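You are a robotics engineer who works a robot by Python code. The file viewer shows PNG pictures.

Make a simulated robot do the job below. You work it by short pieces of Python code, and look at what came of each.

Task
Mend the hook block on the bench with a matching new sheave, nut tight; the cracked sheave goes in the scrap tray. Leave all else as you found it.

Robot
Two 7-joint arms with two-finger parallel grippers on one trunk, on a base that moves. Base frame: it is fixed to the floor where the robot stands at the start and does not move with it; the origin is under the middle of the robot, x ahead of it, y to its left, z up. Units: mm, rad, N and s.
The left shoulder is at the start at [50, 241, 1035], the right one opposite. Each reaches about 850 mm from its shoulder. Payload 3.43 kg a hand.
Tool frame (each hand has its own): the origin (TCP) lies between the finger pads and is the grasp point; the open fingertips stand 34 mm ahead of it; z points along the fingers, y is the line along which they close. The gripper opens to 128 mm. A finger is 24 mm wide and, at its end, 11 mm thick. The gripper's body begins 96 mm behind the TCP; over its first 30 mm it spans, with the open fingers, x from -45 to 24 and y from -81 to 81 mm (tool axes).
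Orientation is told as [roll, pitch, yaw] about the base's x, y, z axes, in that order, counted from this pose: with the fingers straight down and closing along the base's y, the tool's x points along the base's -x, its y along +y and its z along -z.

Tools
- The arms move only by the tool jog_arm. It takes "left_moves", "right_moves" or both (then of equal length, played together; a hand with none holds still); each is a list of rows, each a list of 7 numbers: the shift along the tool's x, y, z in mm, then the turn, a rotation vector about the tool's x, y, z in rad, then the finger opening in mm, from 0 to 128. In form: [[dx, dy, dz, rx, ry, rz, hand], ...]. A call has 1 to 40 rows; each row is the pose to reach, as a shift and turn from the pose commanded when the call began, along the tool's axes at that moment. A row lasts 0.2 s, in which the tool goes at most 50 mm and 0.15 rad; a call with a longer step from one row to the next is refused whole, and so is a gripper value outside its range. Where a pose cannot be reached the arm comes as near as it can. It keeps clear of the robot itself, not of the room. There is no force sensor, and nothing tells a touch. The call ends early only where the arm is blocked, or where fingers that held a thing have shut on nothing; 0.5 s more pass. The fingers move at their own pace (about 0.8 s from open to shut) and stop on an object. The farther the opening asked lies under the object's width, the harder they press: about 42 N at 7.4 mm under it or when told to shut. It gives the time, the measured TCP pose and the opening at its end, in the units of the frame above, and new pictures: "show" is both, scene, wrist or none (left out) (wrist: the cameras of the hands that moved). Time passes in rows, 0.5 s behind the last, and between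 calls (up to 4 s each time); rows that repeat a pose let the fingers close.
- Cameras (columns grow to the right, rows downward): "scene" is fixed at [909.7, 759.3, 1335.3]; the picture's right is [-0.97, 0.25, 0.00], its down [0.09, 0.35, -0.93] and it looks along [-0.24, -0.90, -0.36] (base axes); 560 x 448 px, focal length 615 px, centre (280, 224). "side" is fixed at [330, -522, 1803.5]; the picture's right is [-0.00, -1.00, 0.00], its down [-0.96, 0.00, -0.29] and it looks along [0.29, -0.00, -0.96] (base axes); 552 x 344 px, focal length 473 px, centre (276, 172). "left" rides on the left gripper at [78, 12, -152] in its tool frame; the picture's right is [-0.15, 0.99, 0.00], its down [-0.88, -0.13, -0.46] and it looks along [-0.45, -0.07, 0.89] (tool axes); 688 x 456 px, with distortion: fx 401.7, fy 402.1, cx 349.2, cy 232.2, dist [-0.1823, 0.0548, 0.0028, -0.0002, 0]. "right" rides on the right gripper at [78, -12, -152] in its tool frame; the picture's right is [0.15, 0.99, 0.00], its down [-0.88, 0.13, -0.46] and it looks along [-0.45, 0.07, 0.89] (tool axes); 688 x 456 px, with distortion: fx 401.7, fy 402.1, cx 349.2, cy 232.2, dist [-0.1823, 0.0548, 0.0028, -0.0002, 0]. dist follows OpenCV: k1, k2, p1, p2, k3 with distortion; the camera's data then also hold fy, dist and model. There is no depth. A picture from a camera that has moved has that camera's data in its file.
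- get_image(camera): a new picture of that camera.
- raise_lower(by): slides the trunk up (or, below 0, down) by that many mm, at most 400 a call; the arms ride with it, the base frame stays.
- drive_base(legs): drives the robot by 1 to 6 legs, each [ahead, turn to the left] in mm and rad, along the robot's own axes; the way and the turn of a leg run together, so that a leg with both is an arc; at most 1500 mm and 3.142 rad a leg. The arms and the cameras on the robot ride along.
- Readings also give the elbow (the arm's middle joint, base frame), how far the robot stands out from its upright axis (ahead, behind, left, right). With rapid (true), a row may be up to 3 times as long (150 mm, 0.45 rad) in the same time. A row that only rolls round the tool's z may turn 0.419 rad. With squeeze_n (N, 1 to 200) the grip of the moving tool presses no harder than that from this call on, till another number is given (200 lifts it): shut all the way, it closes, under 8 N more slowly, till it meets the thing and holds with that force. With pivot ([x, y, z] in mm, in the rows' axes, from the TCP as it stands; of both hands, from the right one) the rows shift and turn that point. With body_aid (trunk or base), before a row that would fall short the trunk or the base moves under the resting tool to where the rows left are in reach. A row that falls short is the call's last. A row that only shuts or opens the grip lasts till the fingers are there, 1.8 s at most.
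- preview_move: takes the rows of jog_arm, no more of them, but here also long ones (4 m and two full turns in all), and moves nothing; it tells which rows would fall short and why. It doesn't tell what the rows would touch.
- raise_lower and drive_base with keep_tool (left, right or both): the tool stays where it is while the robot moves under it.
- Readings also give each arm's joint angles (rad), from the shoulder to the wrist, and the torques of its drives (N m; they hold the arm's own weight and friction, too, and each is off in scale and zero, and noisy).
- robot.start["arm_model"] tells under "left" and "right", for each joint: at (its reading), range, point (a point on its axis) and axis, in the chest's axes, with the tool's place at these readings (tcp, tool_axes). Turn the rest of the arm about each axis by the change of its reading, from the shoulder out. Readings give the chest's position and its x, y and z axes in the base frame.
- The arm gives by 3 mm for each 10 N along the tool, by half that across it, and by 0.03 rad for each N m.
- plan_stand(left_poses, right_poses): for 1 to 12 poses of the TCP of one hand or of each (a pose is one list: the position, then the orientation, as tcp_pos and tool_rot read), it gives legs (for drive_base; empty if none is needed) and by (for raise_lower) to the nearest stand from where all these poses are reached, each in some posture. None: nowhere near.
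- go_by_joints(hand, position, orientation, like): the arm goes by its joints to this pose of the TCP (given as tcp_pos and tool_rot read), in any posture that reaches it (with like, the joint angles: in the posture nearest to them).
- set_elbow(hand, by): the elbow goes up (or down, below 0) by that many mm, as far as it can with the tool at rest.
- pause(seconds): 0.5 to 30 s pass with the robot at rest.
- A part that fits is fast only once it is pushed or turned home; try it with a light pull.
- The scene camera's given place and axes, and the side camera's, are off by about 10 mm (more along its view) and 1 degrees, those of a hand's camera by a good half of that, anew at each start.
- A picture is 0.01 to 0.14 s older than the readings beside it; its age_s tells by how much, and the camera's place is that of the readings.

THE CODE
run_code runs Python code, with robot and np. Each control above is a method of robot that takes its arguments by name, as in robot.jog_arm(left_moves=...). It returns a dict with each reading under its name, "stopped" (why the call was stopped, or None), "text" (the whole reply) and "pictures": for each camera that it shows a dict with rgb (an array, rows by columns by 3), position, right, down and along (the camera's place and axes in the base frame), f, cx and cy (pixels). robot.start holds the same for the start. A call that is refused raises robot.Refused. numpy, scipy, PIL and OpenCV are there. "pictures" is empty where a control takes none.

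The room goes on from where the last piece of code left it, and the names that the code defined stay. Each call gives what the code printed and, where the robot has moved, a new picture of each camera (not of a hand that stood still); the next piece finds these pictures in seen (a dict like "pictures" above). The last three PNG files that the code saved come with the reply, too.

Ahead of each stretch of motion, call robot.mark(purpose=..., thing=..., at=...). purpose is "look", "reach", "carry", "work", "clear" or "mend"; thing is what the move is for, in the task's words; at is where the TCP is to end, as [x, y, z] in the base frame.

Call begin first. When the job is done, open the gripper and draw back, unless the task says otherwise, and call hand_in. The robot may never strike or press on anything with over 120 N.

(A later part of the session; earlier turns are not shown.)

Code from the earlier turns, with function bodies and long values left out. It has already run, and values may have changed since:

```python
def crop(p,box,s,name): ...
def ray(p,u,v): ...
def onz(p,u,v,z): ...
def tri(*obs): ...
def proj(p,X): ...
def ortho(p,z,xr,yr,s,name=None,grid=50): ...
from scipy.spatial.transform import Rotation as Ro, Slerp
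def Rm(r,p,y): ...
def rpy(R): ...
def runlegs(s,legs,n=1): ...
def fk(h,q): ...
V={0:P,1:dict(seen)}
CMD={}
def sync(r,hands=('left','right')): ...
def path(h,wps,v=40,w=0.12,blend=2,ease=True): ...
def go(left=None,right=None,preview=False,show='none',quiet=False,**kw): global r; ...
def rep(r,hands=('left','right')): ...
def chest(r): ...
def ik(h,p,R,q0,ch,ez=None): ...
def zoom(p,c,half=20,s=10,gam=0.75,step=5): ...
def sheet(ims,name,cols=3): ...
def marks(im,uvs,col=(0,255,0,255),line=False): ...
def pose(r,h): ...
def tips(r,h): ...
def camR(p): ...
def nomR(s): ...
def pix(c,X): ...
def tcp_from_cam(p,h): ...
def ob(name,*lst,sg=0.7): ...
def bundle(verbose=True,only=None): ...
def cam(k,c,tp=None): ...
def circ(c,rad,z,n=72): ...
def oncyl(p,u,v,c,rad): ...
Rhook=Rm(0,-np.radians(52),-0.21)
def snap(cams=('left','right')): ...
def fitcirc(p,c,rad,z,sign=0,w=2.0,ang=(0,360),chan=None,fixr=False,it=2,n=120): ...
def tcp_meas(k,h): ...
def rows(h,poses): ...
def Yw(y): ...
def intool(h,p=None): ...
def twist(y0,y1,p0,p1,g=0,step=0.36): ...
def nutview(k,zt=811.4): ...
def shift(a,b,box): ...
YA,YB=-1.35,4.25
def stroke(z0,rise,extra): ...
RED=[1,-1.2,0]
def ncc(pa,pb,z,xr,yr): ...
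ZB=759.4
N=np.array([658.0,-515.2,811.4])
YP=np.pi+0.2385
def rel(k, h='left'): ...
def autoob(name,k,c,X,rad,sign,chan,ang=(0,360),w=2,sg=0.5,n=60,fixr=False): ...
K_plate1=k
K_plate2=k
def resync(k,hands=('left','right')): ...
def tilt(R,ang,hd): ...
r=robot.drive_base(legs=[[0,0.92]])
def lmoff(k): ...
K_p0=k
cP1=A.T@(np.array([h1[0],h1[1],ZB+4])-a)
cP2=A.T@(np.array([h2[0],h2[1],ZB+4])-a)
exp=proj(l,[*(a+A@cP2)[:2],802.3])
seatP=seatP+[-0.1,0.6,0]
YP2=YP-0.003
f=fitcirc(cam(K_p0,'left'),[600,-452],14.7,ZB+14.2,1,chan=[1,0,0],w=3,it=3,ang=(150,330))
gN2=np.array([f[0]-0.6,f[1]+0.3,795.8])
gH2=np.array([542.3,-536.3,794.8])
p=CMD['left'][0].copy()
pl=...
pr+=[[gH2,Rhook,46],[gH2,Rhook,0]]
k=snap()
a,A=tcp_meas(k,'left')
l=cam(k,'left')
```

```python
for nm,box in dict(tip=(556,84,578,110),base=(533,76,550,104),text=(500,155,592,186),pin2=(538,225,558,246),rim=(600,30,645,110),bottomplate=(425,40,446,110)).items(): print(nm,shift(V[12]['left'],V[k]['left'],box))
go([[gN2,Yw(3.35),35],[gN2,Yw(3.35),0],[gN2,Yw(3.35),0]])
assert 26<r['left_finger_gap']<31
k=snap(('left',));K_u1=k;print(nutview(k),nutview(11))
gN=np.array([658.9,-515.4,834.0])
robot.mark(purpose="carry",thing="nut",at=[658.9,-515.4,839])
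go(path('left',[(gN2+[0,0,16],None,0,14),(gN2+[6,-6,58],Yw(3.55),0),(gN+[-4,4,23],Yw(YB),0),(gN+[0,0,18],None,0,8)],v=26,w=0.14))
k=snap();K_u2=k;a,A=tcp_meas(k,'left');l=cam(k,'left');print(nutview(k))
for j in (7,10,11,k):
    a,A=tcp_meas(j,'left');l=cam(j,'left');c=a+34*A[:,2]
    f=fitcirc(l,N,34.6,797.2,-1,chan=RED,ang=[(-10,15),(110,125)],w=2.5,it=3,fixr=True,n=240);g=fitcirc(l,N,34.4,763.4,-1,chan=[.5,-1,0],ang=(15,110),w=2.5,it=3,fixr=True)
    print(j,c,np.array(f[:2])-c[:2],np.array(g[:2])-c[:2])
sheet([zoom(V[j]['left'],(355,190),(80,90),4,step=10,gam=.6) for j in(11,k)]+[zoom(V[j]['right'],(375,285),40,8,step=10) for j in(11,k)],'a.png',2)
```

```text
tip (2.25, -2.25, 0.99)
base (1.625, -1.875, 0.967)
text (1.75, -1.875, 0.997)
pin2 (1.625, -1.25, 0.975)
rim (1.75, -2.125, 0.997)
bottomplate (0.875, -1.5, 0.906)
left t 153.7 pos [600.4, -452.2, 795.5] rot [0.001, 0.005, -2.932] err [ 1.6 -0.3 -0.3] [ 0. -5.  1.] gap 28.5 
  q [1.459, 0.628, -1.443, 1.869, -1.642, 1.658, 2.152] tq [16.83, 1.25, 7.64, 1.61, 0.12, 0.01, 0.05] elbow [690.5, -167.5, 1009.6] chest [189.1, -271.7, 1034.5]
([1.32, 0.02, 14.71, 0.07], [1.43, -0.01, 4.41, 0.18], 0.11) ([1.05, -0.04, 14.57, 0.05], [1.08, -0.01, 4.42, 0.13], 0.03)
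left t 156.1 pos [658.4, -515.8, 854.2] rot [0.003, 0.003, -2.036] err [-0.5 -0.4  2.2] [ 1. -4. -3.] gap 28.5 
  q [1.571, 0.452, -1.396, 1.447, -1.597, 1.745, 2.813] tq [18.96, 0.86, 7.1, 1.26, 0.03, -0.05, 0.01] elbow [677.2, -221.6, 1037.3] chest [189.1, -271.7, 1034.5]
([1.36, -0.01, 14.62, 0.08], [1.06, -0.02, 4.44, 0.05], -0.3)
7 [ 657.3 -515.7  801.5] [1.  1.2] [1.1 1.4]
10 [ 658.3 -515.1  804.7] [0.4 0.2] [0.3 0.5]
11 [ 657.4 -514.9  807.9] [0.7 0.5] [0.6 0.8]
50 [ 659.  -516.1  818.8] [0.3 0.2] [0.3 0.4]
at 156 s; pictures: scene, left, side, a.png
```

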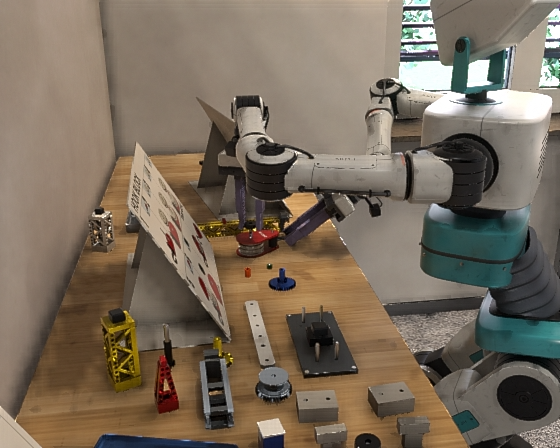

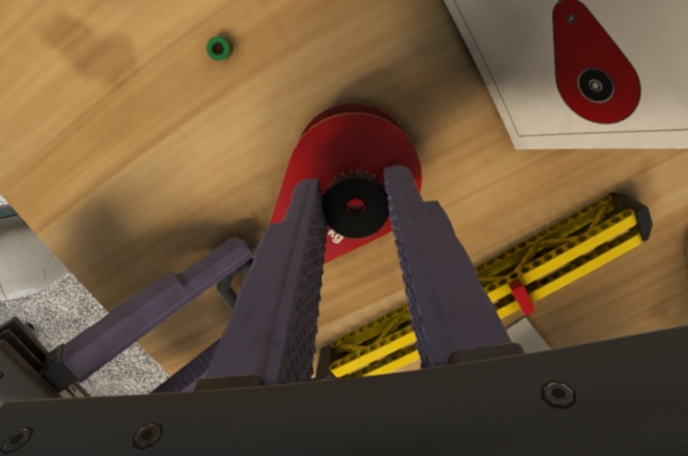

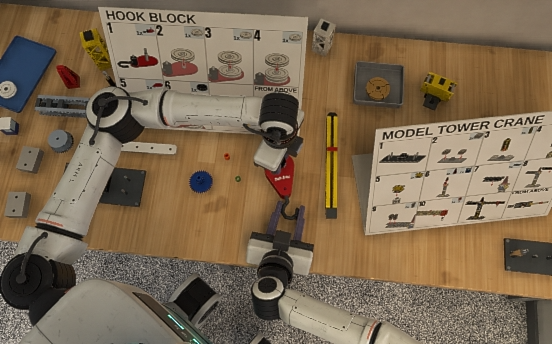

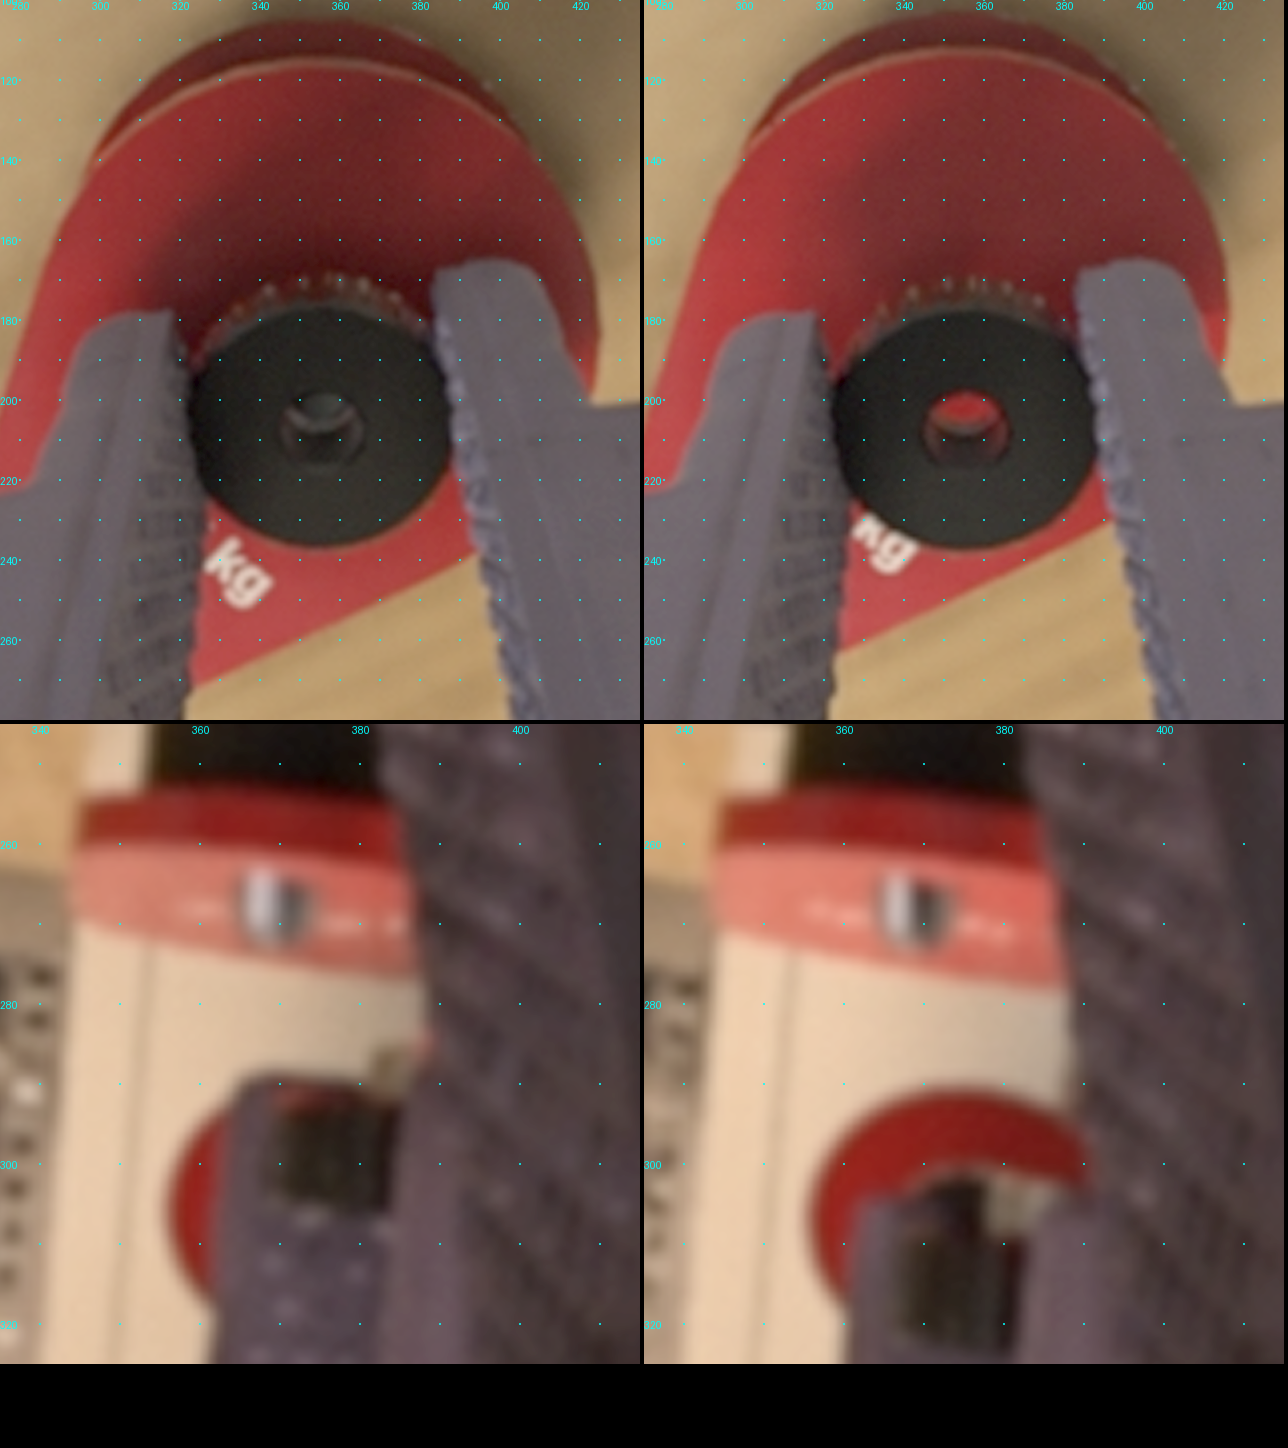

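```python
gN=gN+[-0.1,-0.1,0]
go([[np.array([gN[0],gN[1],z]),Yw(YB),0] for z in(850,848,846.5,845,843,840.5,838.5,836.8)])
k=snap();K_u3=k;a,A=tcp_meas(k,'left');print(a,nutview(k))
sheet([zoom(V[j]['left'],(355,205),40,6,step=10,gam=.6) for j in(9,10,k)]+[zoom(V[j]['right'],(375,280),40,6,step=10) for j in(9,10,k)],'a.png',3)
```

```text
left t 157.8 pos [660.4, -515.8, 839.8] rot [0.002, 0.003, -2.036] err [ 1.6 -0.3  3. ] [ 2. -3. -3.] gap 28.5 
  q [1.55, 0.454, -1.407, 1.45, -1.613, 1.724, 2.81] tq [16.54, 0.83, 6.6, 1.7, 0.16, -0.96, 0.05] elbow [680.3, -221.9, 1034.1] chest [188.9, -271.4, 1034.6]
[ 659.9 -516.   839.1] ([1.39, 0.05, 14.61, 0.1], [1.14, -0.02, 4.42, 0.1], -0.25)
at 158 s; pictures: scene, left, side, a.png
```

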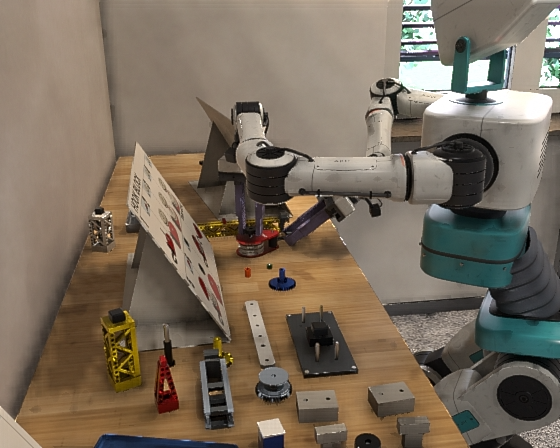

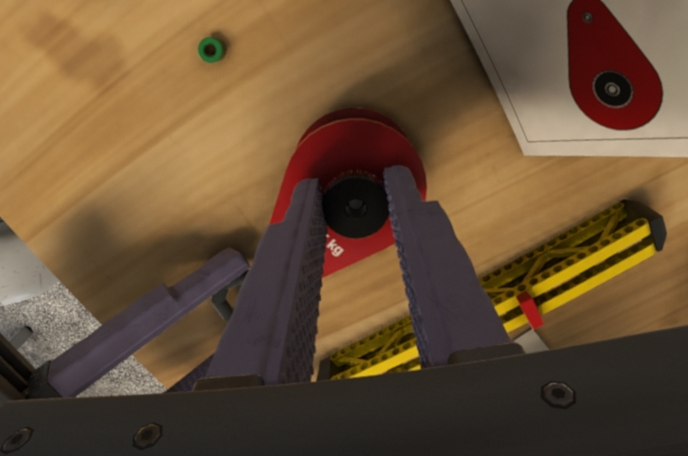

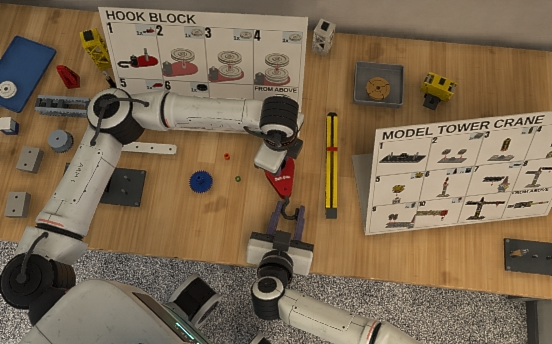

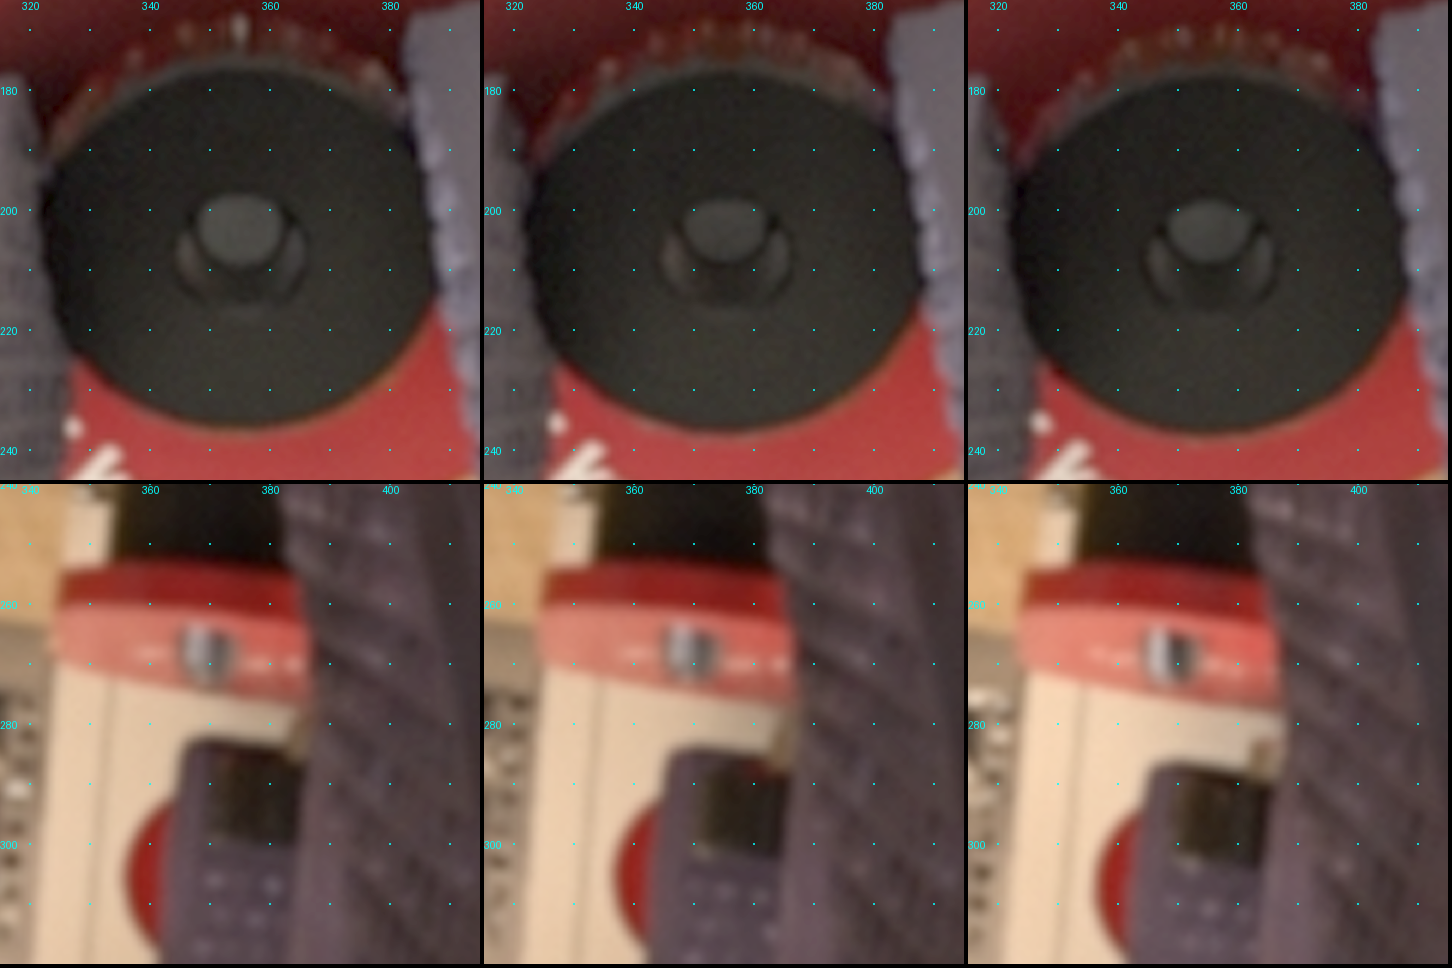

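```python
def Z(z): return np.array([gN[0],gN[1],z])
robot.mark(purpose="work",thing="nut",at=Z(834).tolist())
go([[Z(836.8),Yw(YB-0.12),0]]+twist(YB-0.12,YA,Z(836.8),Z(836.2),0,0.36));rep(r,['right'])
k=snap();K_w=[k];print(tcp_meas(k,'left')[0],nutview(k))
sheet([zoom(V[j]['left'],(355,205),40,6,step=10,gam=.6) for j in(9,K_u3,k)]+[zoom(V[j]['right'],(375,280),40,6,step=10) for j in(9,K_u3,k)],'a.png',3)
```

```text
left t 161.9 pos [658.0, -515.2, 839.0] rot [0.001, 0.001, -1.347] err [-0.8  0.3  2.8] [ 1. -1.  3.] gap 28.5 
  q [1.564, 0.459, -1.435, 1.452, -1.592, 1.703, -2.784] tq [17.64, 1.49, 5.88, 1.13, -0.41, -0.48, -0.01] elbow [679.4, -215.4, 1038.7] chest [188.7, -271.5, 1034.5]
right t 161.9 pos [542.2, -536.1, 796.0] rot [-0.01, -0.906, -0.206] err [-0.1  0.2  1.2] [-6.  3. -4.] gap 40.4 
  q [1.677, 0.333, -2.019, 2.217, -2.726, 1.204, -1.36] tq [12.2, 0.2, 5.76, 0.87, -0.94, 0.03, 0.0] elbow [240.0, -745.5, 1058.3] chest [188.7, -271.5, 1034.5]
[ 658.6 -515.6  838.1] ([1.25, -0.04, 14.72, 0.07], [0.95, -0.01, 4.49, 0.11], -0.3)
at 162 s; pictures: scene, left, side, a.png
```

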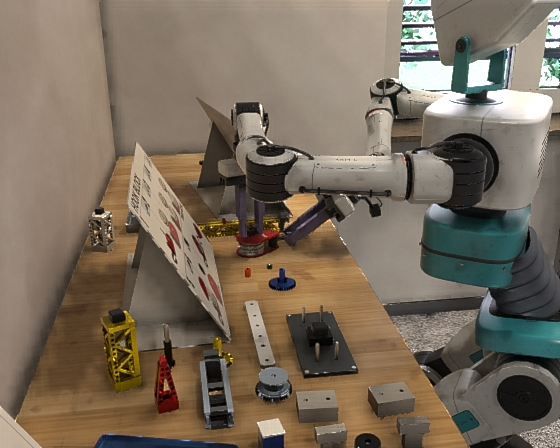

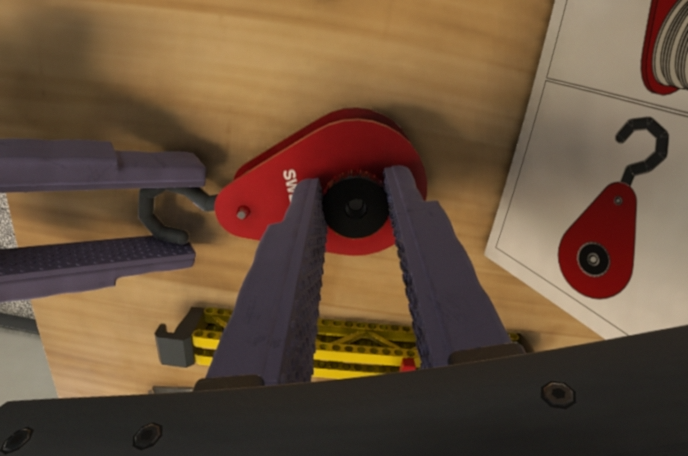

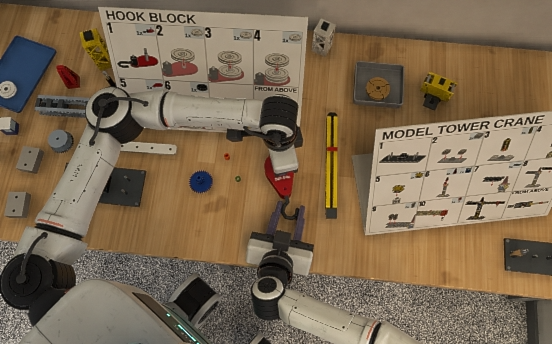

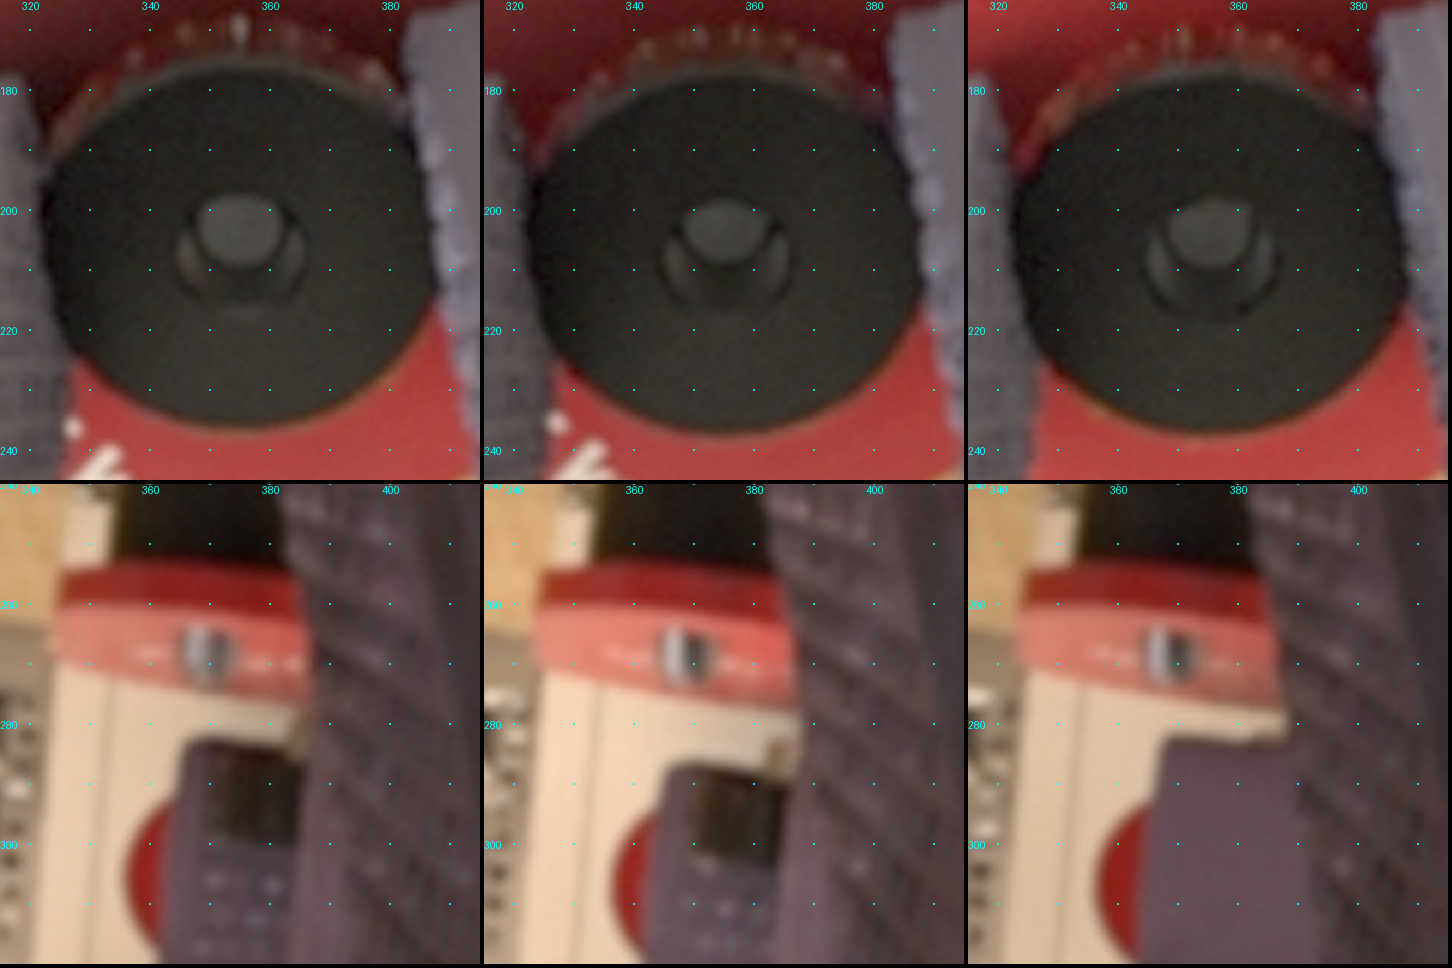

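```python
def back(z0):
    y0=CMD_Y[0];a=Z(z0)
    go([[a,Yw(y0),42]]+twist(y0,YB,a,a,42,0.41),quiet=True);CMD_Y[0]=YB
    k=snap();return k
def nuttop(k):
    g=V[k]['right']['rgb'].astype('f4')[:,:,0]
    col=g[272:310,375:381].mean(1);d=np.diff(col)
    from scipy.ndimage import zoom as zz
    i=d.argmin();w=-np.minimum(d[i-1:i+2],0);v=272.5+(w@np.arange(i-1,i+2))/w.sum()
    col=V[k]['right']['rgb'].astype('f4')[268:282,375:381,1].mean(1);d=np.diff(col);i=min(max(d.argmax(),1),len(d)-2);w=np.maximum(d[i-1:i+2],0);v0=268.5+(w@np.arange(i-1,i+2))/w.sum()
    return round(v,2),round(v0,2),round(v-v0,2)
CMD_Y=[YA];KB=[]
print('tight ref',nuttop(3))
for z0 in (837.4,836.3):
    KB.append(back(z0));print('gap px',nuttop(KB[-1]))
    go([[Z(z0),Yw(YB),0]]+twist(YB,YA,Z(z0),Z(z0-1.6),0,0.38));CMD_Y[0]=YA
    k=snap();K_w.append(k);print(tcp_meas(k,'left')[0],nutview(k))
    if r['stopped'] or abs(r['left_joint torques'][6])>0.25: break
sheet([zoom(V[j]['left'],(355,205),40,6,step=10,gam=.6) for j in K_w]+[zoom(V[j]['right'],(375,280),40,6,step=10) for j in [3]+KB],'a.png',3)
```

```text
tight ref (np.float64(281.3), np.float64(276.3), np.float64(5.0))
gap px (np.float64(285.48), np.float64(277.32), np.float64(8.16))
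left t 169.8 pos [659.6, -515.1, 836.8] rot [0.004, -0.002, -1.351] err [0.8 0.4 1. ] [-1. -4. -1.] gap 28.3 
  q [1.567, 0.459, -1.443, 1.454, -1.592, 1.696, -2.786] tq [17.98, 1.57, 6.49, 1.58, 0.08, -0.12, -0.01] elbow [680.2, -220.0, 1037.5] chest [187.6, -270.3, 1035.9]
[ 658.6 -515.9  836.8] ([1.11, -0.09, 14.73, 0.07], [-0.66, 0.14, 2.9, 0.13], -1.77)
gap px (np.float64(283.52), np.float64(277.36), np.float64(6.16))
left t 178.0 pos [659.5, -516.8, 835.6] rot [0.002, 0.005, -1.353] err [ 0.7 -1.3  0.9] [ 5. -1. -3.] gap 28.5 
  q [1.566, 0.456, -1.445, 1.449, -1.592, 1.698, -2.791] tq [18.48, 1.0, 6.63, 1.39, -0.59, -0.63, 0.06] elbow [679.7, -219.8, 1035.7] chest [187.4, -270.1, 1035.9]
[ 658.5 -516.   835.5] ([1.39, -0.09, 14.76, 0.1], [-0.24, 0.13, 3.0, 0.05], -1.63)
at 178 s; pictures: scene, left, side, a.png
```

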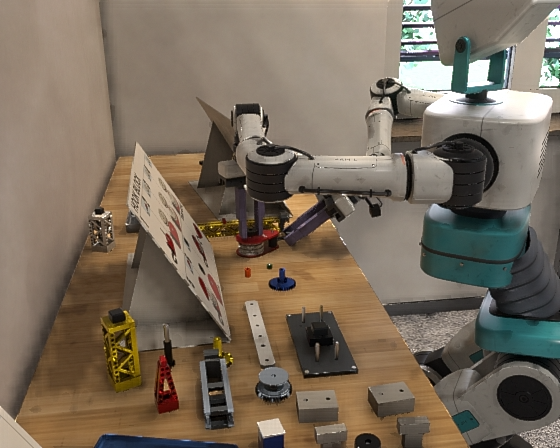

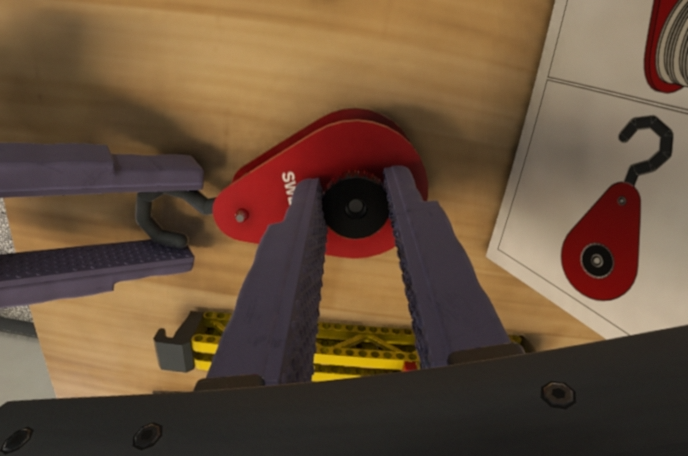

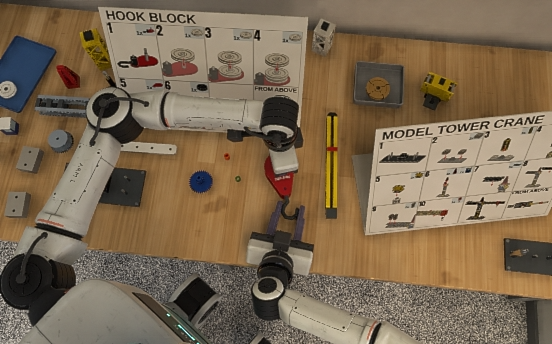

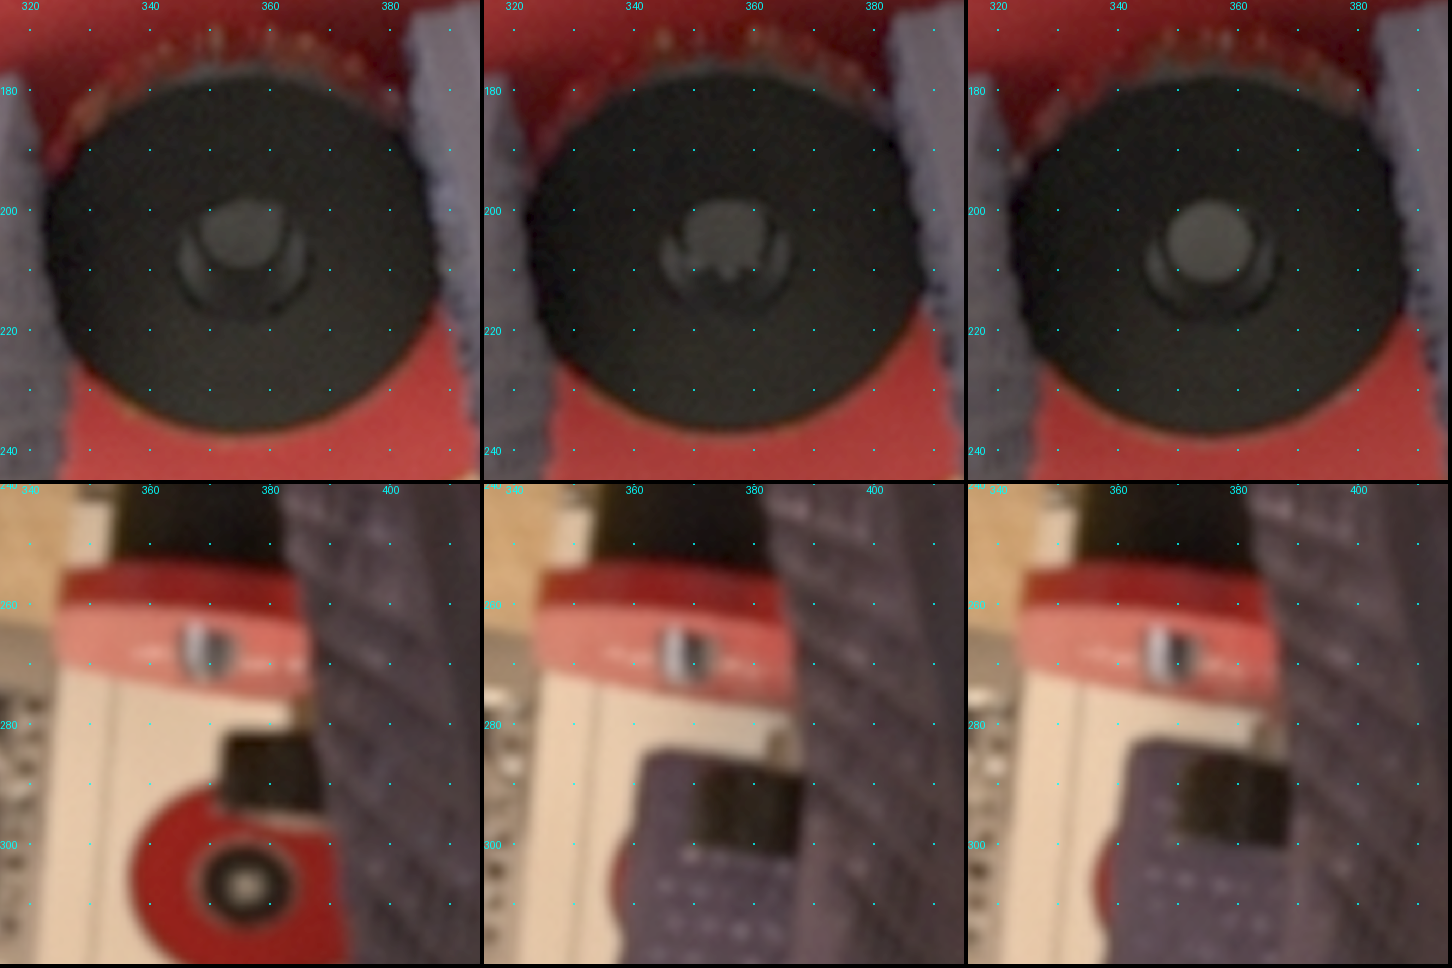

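```python
z0=835.2
KB.append(back(z0))
go([[Z(z0),Yw(YB),0]]+twist(YB,0.2,Z(z0),Z(z0-1.1),0,0.38));CMD_Y[0]=0.2
if not r['stopped'] and abs(r['left_joint torques'][6])<0.2:
    go(twist(0.2,YA,Z(z0-1.1),Z(z0-1.5),0,0.3));CMD_Y[0]=YA
rep(r,['right'])
k=snap();K_w.append(k);print(tcp_meas(k,'left')[0],nutview(k))
sheet([zoom(V[j]['left'],(355,205),40,6,step=10,gam=.6) for j in [4,5,k]]+[zoom(V[j]['right'],(375,280),40,6,step=10) for j in [3,KB[-1],k]],'a.png',3)
```

```text
left t 185.3 pos [659.0, -515.7, 835.3] rot [0.006, 0.0, 0.203] err [ 0.2 -0.2  1.2] [6. 1. 3.] gap 28.2 
  q [1.562, 0.457, -1.442, 1.449, -1.592, 1.696, -1.237] tq [19.09, 1.08, 7.89, 1.46, 0.18, 0.03, 0.08] elbow [677.2, -220.7, 1034.5] chest [187.7, -270.4, 1036.1]
left t 187.0 pos [659.0, -515.3, 835.0] rot [0.004, 0.0, -1.351] err [0.2 0.2 1.3] [ 1. -4. -1.] gap 28.2 
  q [1.564, 0.461, -1.447, 1.457, -1.595, 1.691, -2.784] tq [19.12, 1.09, 7.13, 1.3, 0.27, 0.09, 0.01] elbow [677.2, -218.2, 1036.0] chest [187.7, -270.4, 1036.1]
right t 187.0 pos [542.2, -536.2, 796.0] rot [-0.005, -0.906, -0.202] err [-0.1  0.1  1.2] [-3.  2.  4.] gap 40.4 
  q [1.681, 0.335, -2.025, 2.218, -2.731, 1.197, -1.356] tq [11.77, 0.2, 5.36, 0.52, -0.71, 0.12, 0.16] elbow [238.5, -746.6, 1059.2] chest [187.7, -270.4, 1036.1]
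[ 658.8 -515.2  834.7] ([1.17, -0.13, 14.78, 0.07], [0.11, 0.07, 3.08, 0.05], -1.06)
at 187 s; pictures: scene, side, a.png
```

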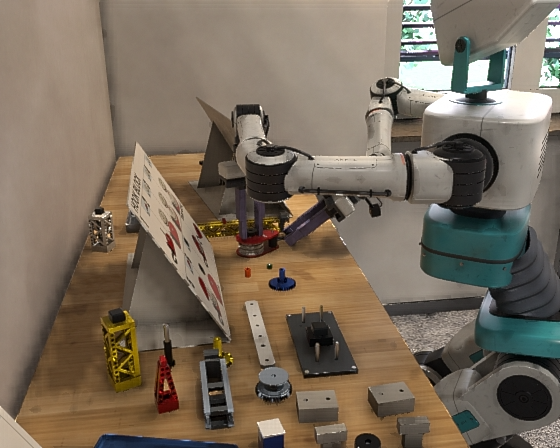

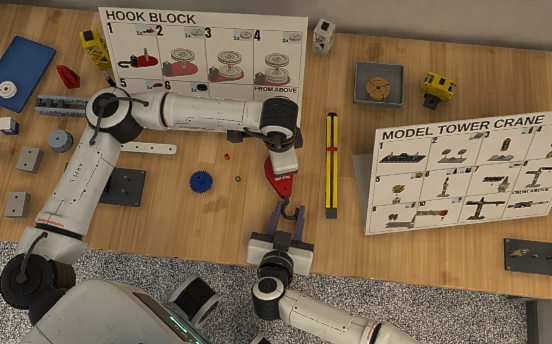

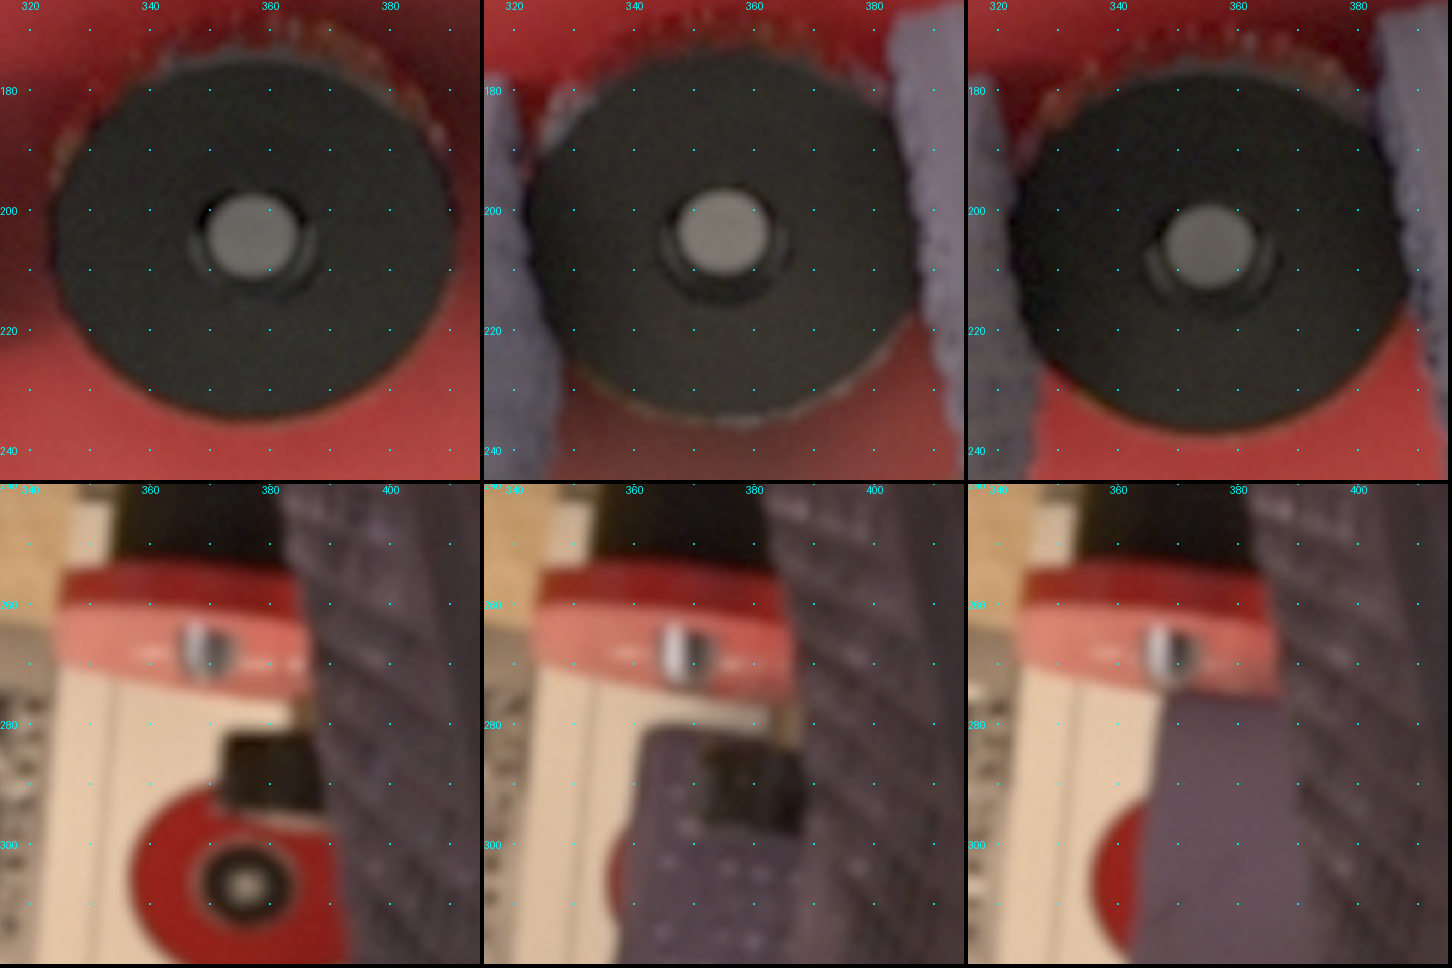

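```python
z0=834.0
KB.append(back(z0))
def step(dy,z,first=False):
    y=CMD_Y[0];n=max(2,int(np.ceil(dy/0.17)))
    go(([[Z(z),Yw(y),0]] if first else [])+[[Z(z),Yw(y-dy*(i+1)/n),0] for i in range(n)],quiet=True);CMD_Y[0]=y-dy
    e=Ro.from_matrix(Rm(*r['left_tool_rot'])@CMD['left'][1].T).as_rotvec()
    print('turned',round(YB-CMD_Y[0],2),'lag',round(e[2],3),'tq',r['left_joint torques'],'gap',r['left_finger_gap'],'z',r['left_tcp_pos'][2],'R',r['right_tcp_pos'],r['right_tool_rot'],r['right_finger_gap'])
    return r['left_joint torques'][6]
for i in range(11):
    t=step(0.5,z0-0.1*(i+1),i==0)
    if r['stopped'] or abs(t-0.05)>0.25: break
k=snap();K_w.append(k);print(tcp_meas(k,'left')[0],nutview(k))
sheet([zoom(V[j]['left'],(355,205),40,6,step=10,gam=.6) for j in [4,5,k]]+[zoom(V[j]['right'],(375,280),40,6,step=10) for j in [3,KB[-1],k]],'a.png',3)
```

```text
turned 0.5 lag -0.001 tq [19.13, 1.73, 7.73, 1.79, 0.05, -0.04, 0.04] gap 28.5 z 835.0 R [542.2, -536.2, 796.0] [-0.004, -0.908, -0.207] 40.4
turned 1.0 lag -0.004 tq [18.69, 1.99, 6.99, 1.41, 0.09, 0.0, -0.05] gap 28.5 z 834.9 R [542.2, -536.2, 796.0] [-0.004, -0.908, -0.207] 40.4
turned 1.5 lag -0.0 tq [18.96, 1.42, 7.34, 1.31, 0.05, 0.0, 0.02] gap 28.5 z 834.8 R [542.2, -536.2, 796.0] [-0.004, -0.908, -0.207] 40.4
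turned 2.0 lag 0.002 tq [18.91, 1.27, 7.58, 1.98, -0.1, 0.04, 0.09] gap 28.5 z 833.5 R [542.2, -536.2, 796.0] [-0.006, -0.908, -0.207] 40.4
turned 2.5 lag -0.001 tq [18.42, 1.55, 7.84, 1.71, -0.08, 0.07, -0.09] gap 28.5 z 833.6 R [542.1, -536.0, 795.8] [-0.004, -0.911, -0.207] 40.4
turned 3.0 lag 0.011 tq [19.45, 0.9, 7.26, 2.31, 0.47, -0.13, -0.35] gap 28.6 z 833.2 R [542.1, -535.9, 796.0] [0.001, -0.909, -0.22] 40.4
[ 659.6 -515.9  833.2] ([-0.74, 0.04, 14.78, 0.1], [-1.42, -0.02, 3.07, 0.05], -0.68)
at 197 s; pictures: scene, left, side, a.png
```

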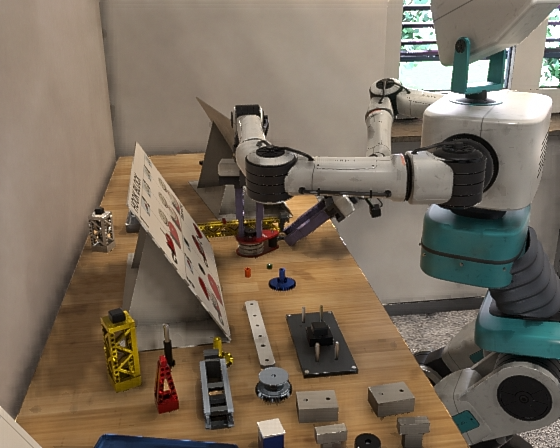

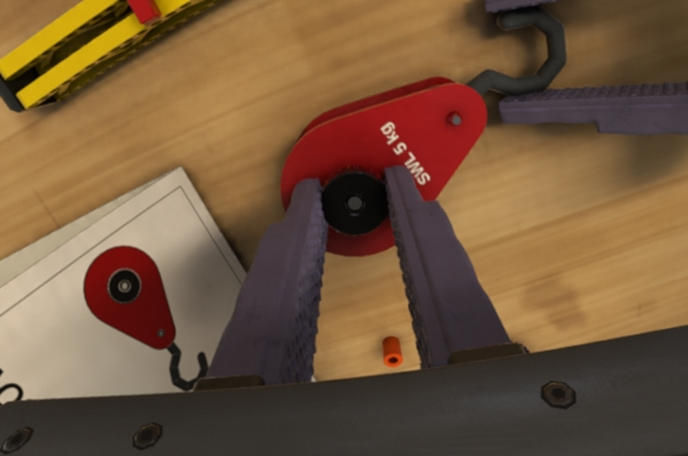

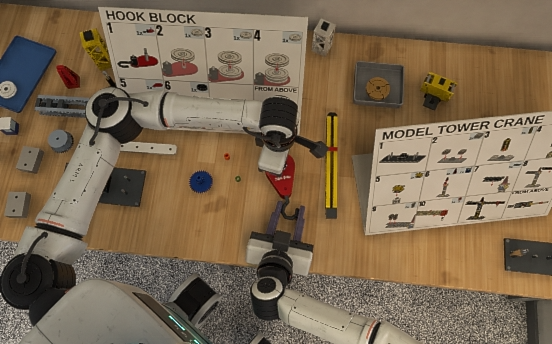

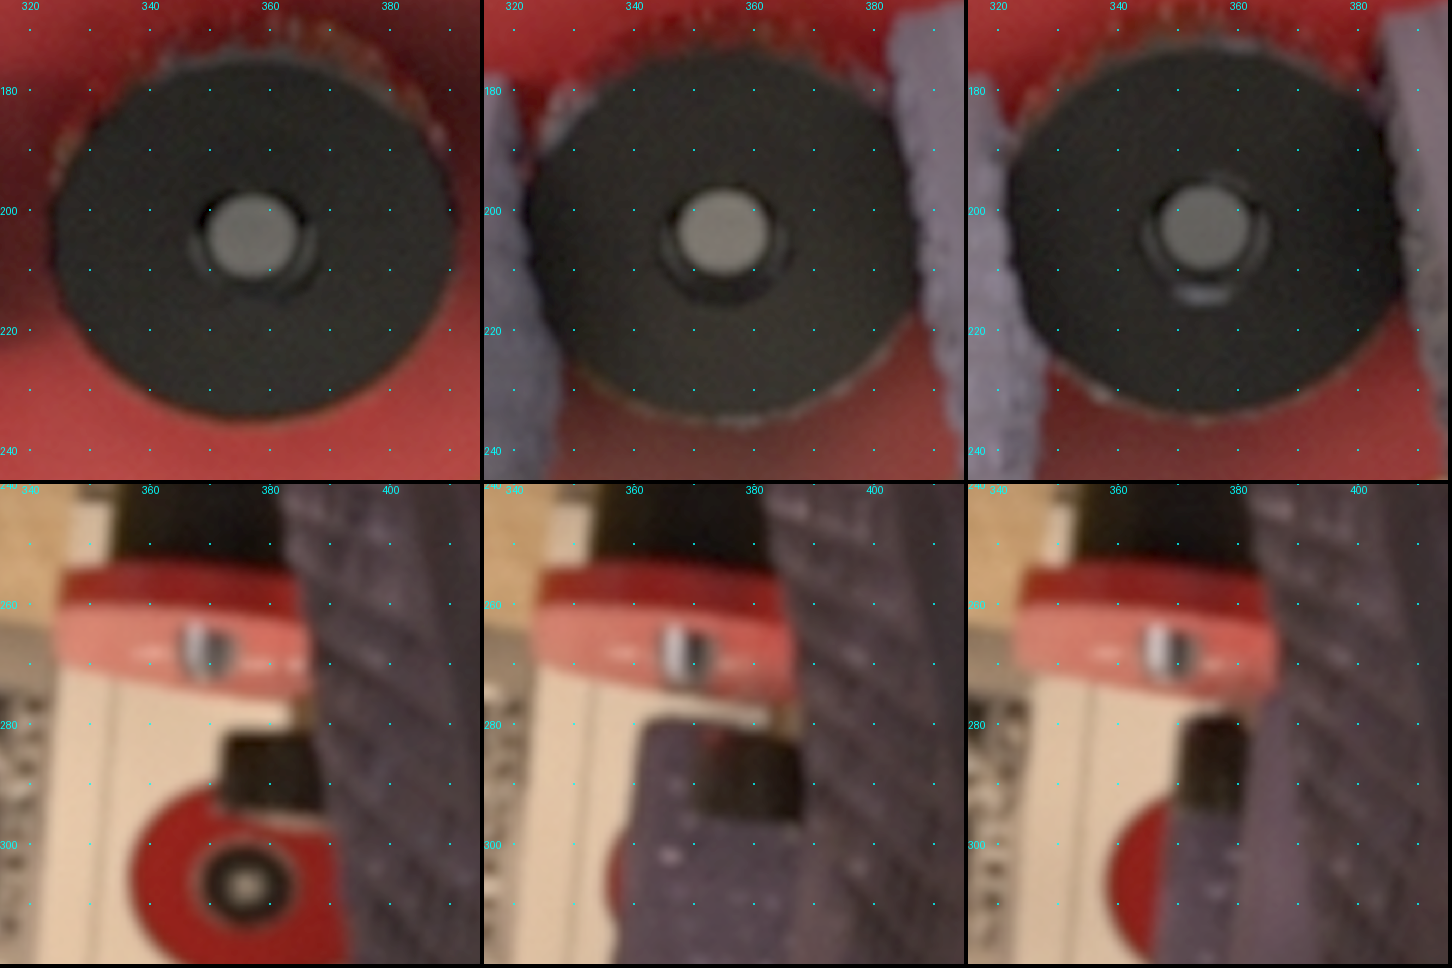

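```python
KT=[k];T=[]
for i in range(3):
    t=step(0.12,833.4);T.append(t);KT.append(snap())
    if r['stopped'] or abs(t)>0.85: break
k=KT[-1];print(tcp_meas(k,'left')[0],[nutview(j)[0] for j in KT])
sheet([zoom(V[j]['left'],(355,195),40,5.5,step=10,gam=.6) for j in KT]+[zoom(V[j]['right'],(375,270),40,5.5,step=10) for j in KT],'a.png',len(KT))
```

```text
turned 3.12 lag 0.024 tq [18.62, -0.21, 7.46, 2.68, 1.14, -0.05, -0.39] gap 28.6 z 833.0 R [541.9, -536.0, 796.0] [-0.001, -0.909, -0.22] 40.4
turned 3.24 lag 0.024 tq [18.05, 0.43, 7.8, 2.68, 1.28, 0.02, -0.39] gap 28.6 z 833.6 R [541.9, -536.1, 794.0] [-0.001, -0.906, -0.221] 40.4
turned 3.36 lag 0.017 tq [18.98, 0.45, 7.27, 2.94, 1.34, 0.0, -0.38] gap 28.7 z 833.5 R [541.8, -536.3, 794.0] [0.001, -0.906, -0.219] 40.4
[ 660.8 -516.4  833.3] [[-0.74, 0.04, 14.78, 0.1], [-1.59, -0.16, 14.82, 0.1], [-2.75, -0.08, 14.67, 0.09], [-2.49, -0.1, 14.87, 0.1]]
at 200 s; pictures: scene, left, side, a.png
```

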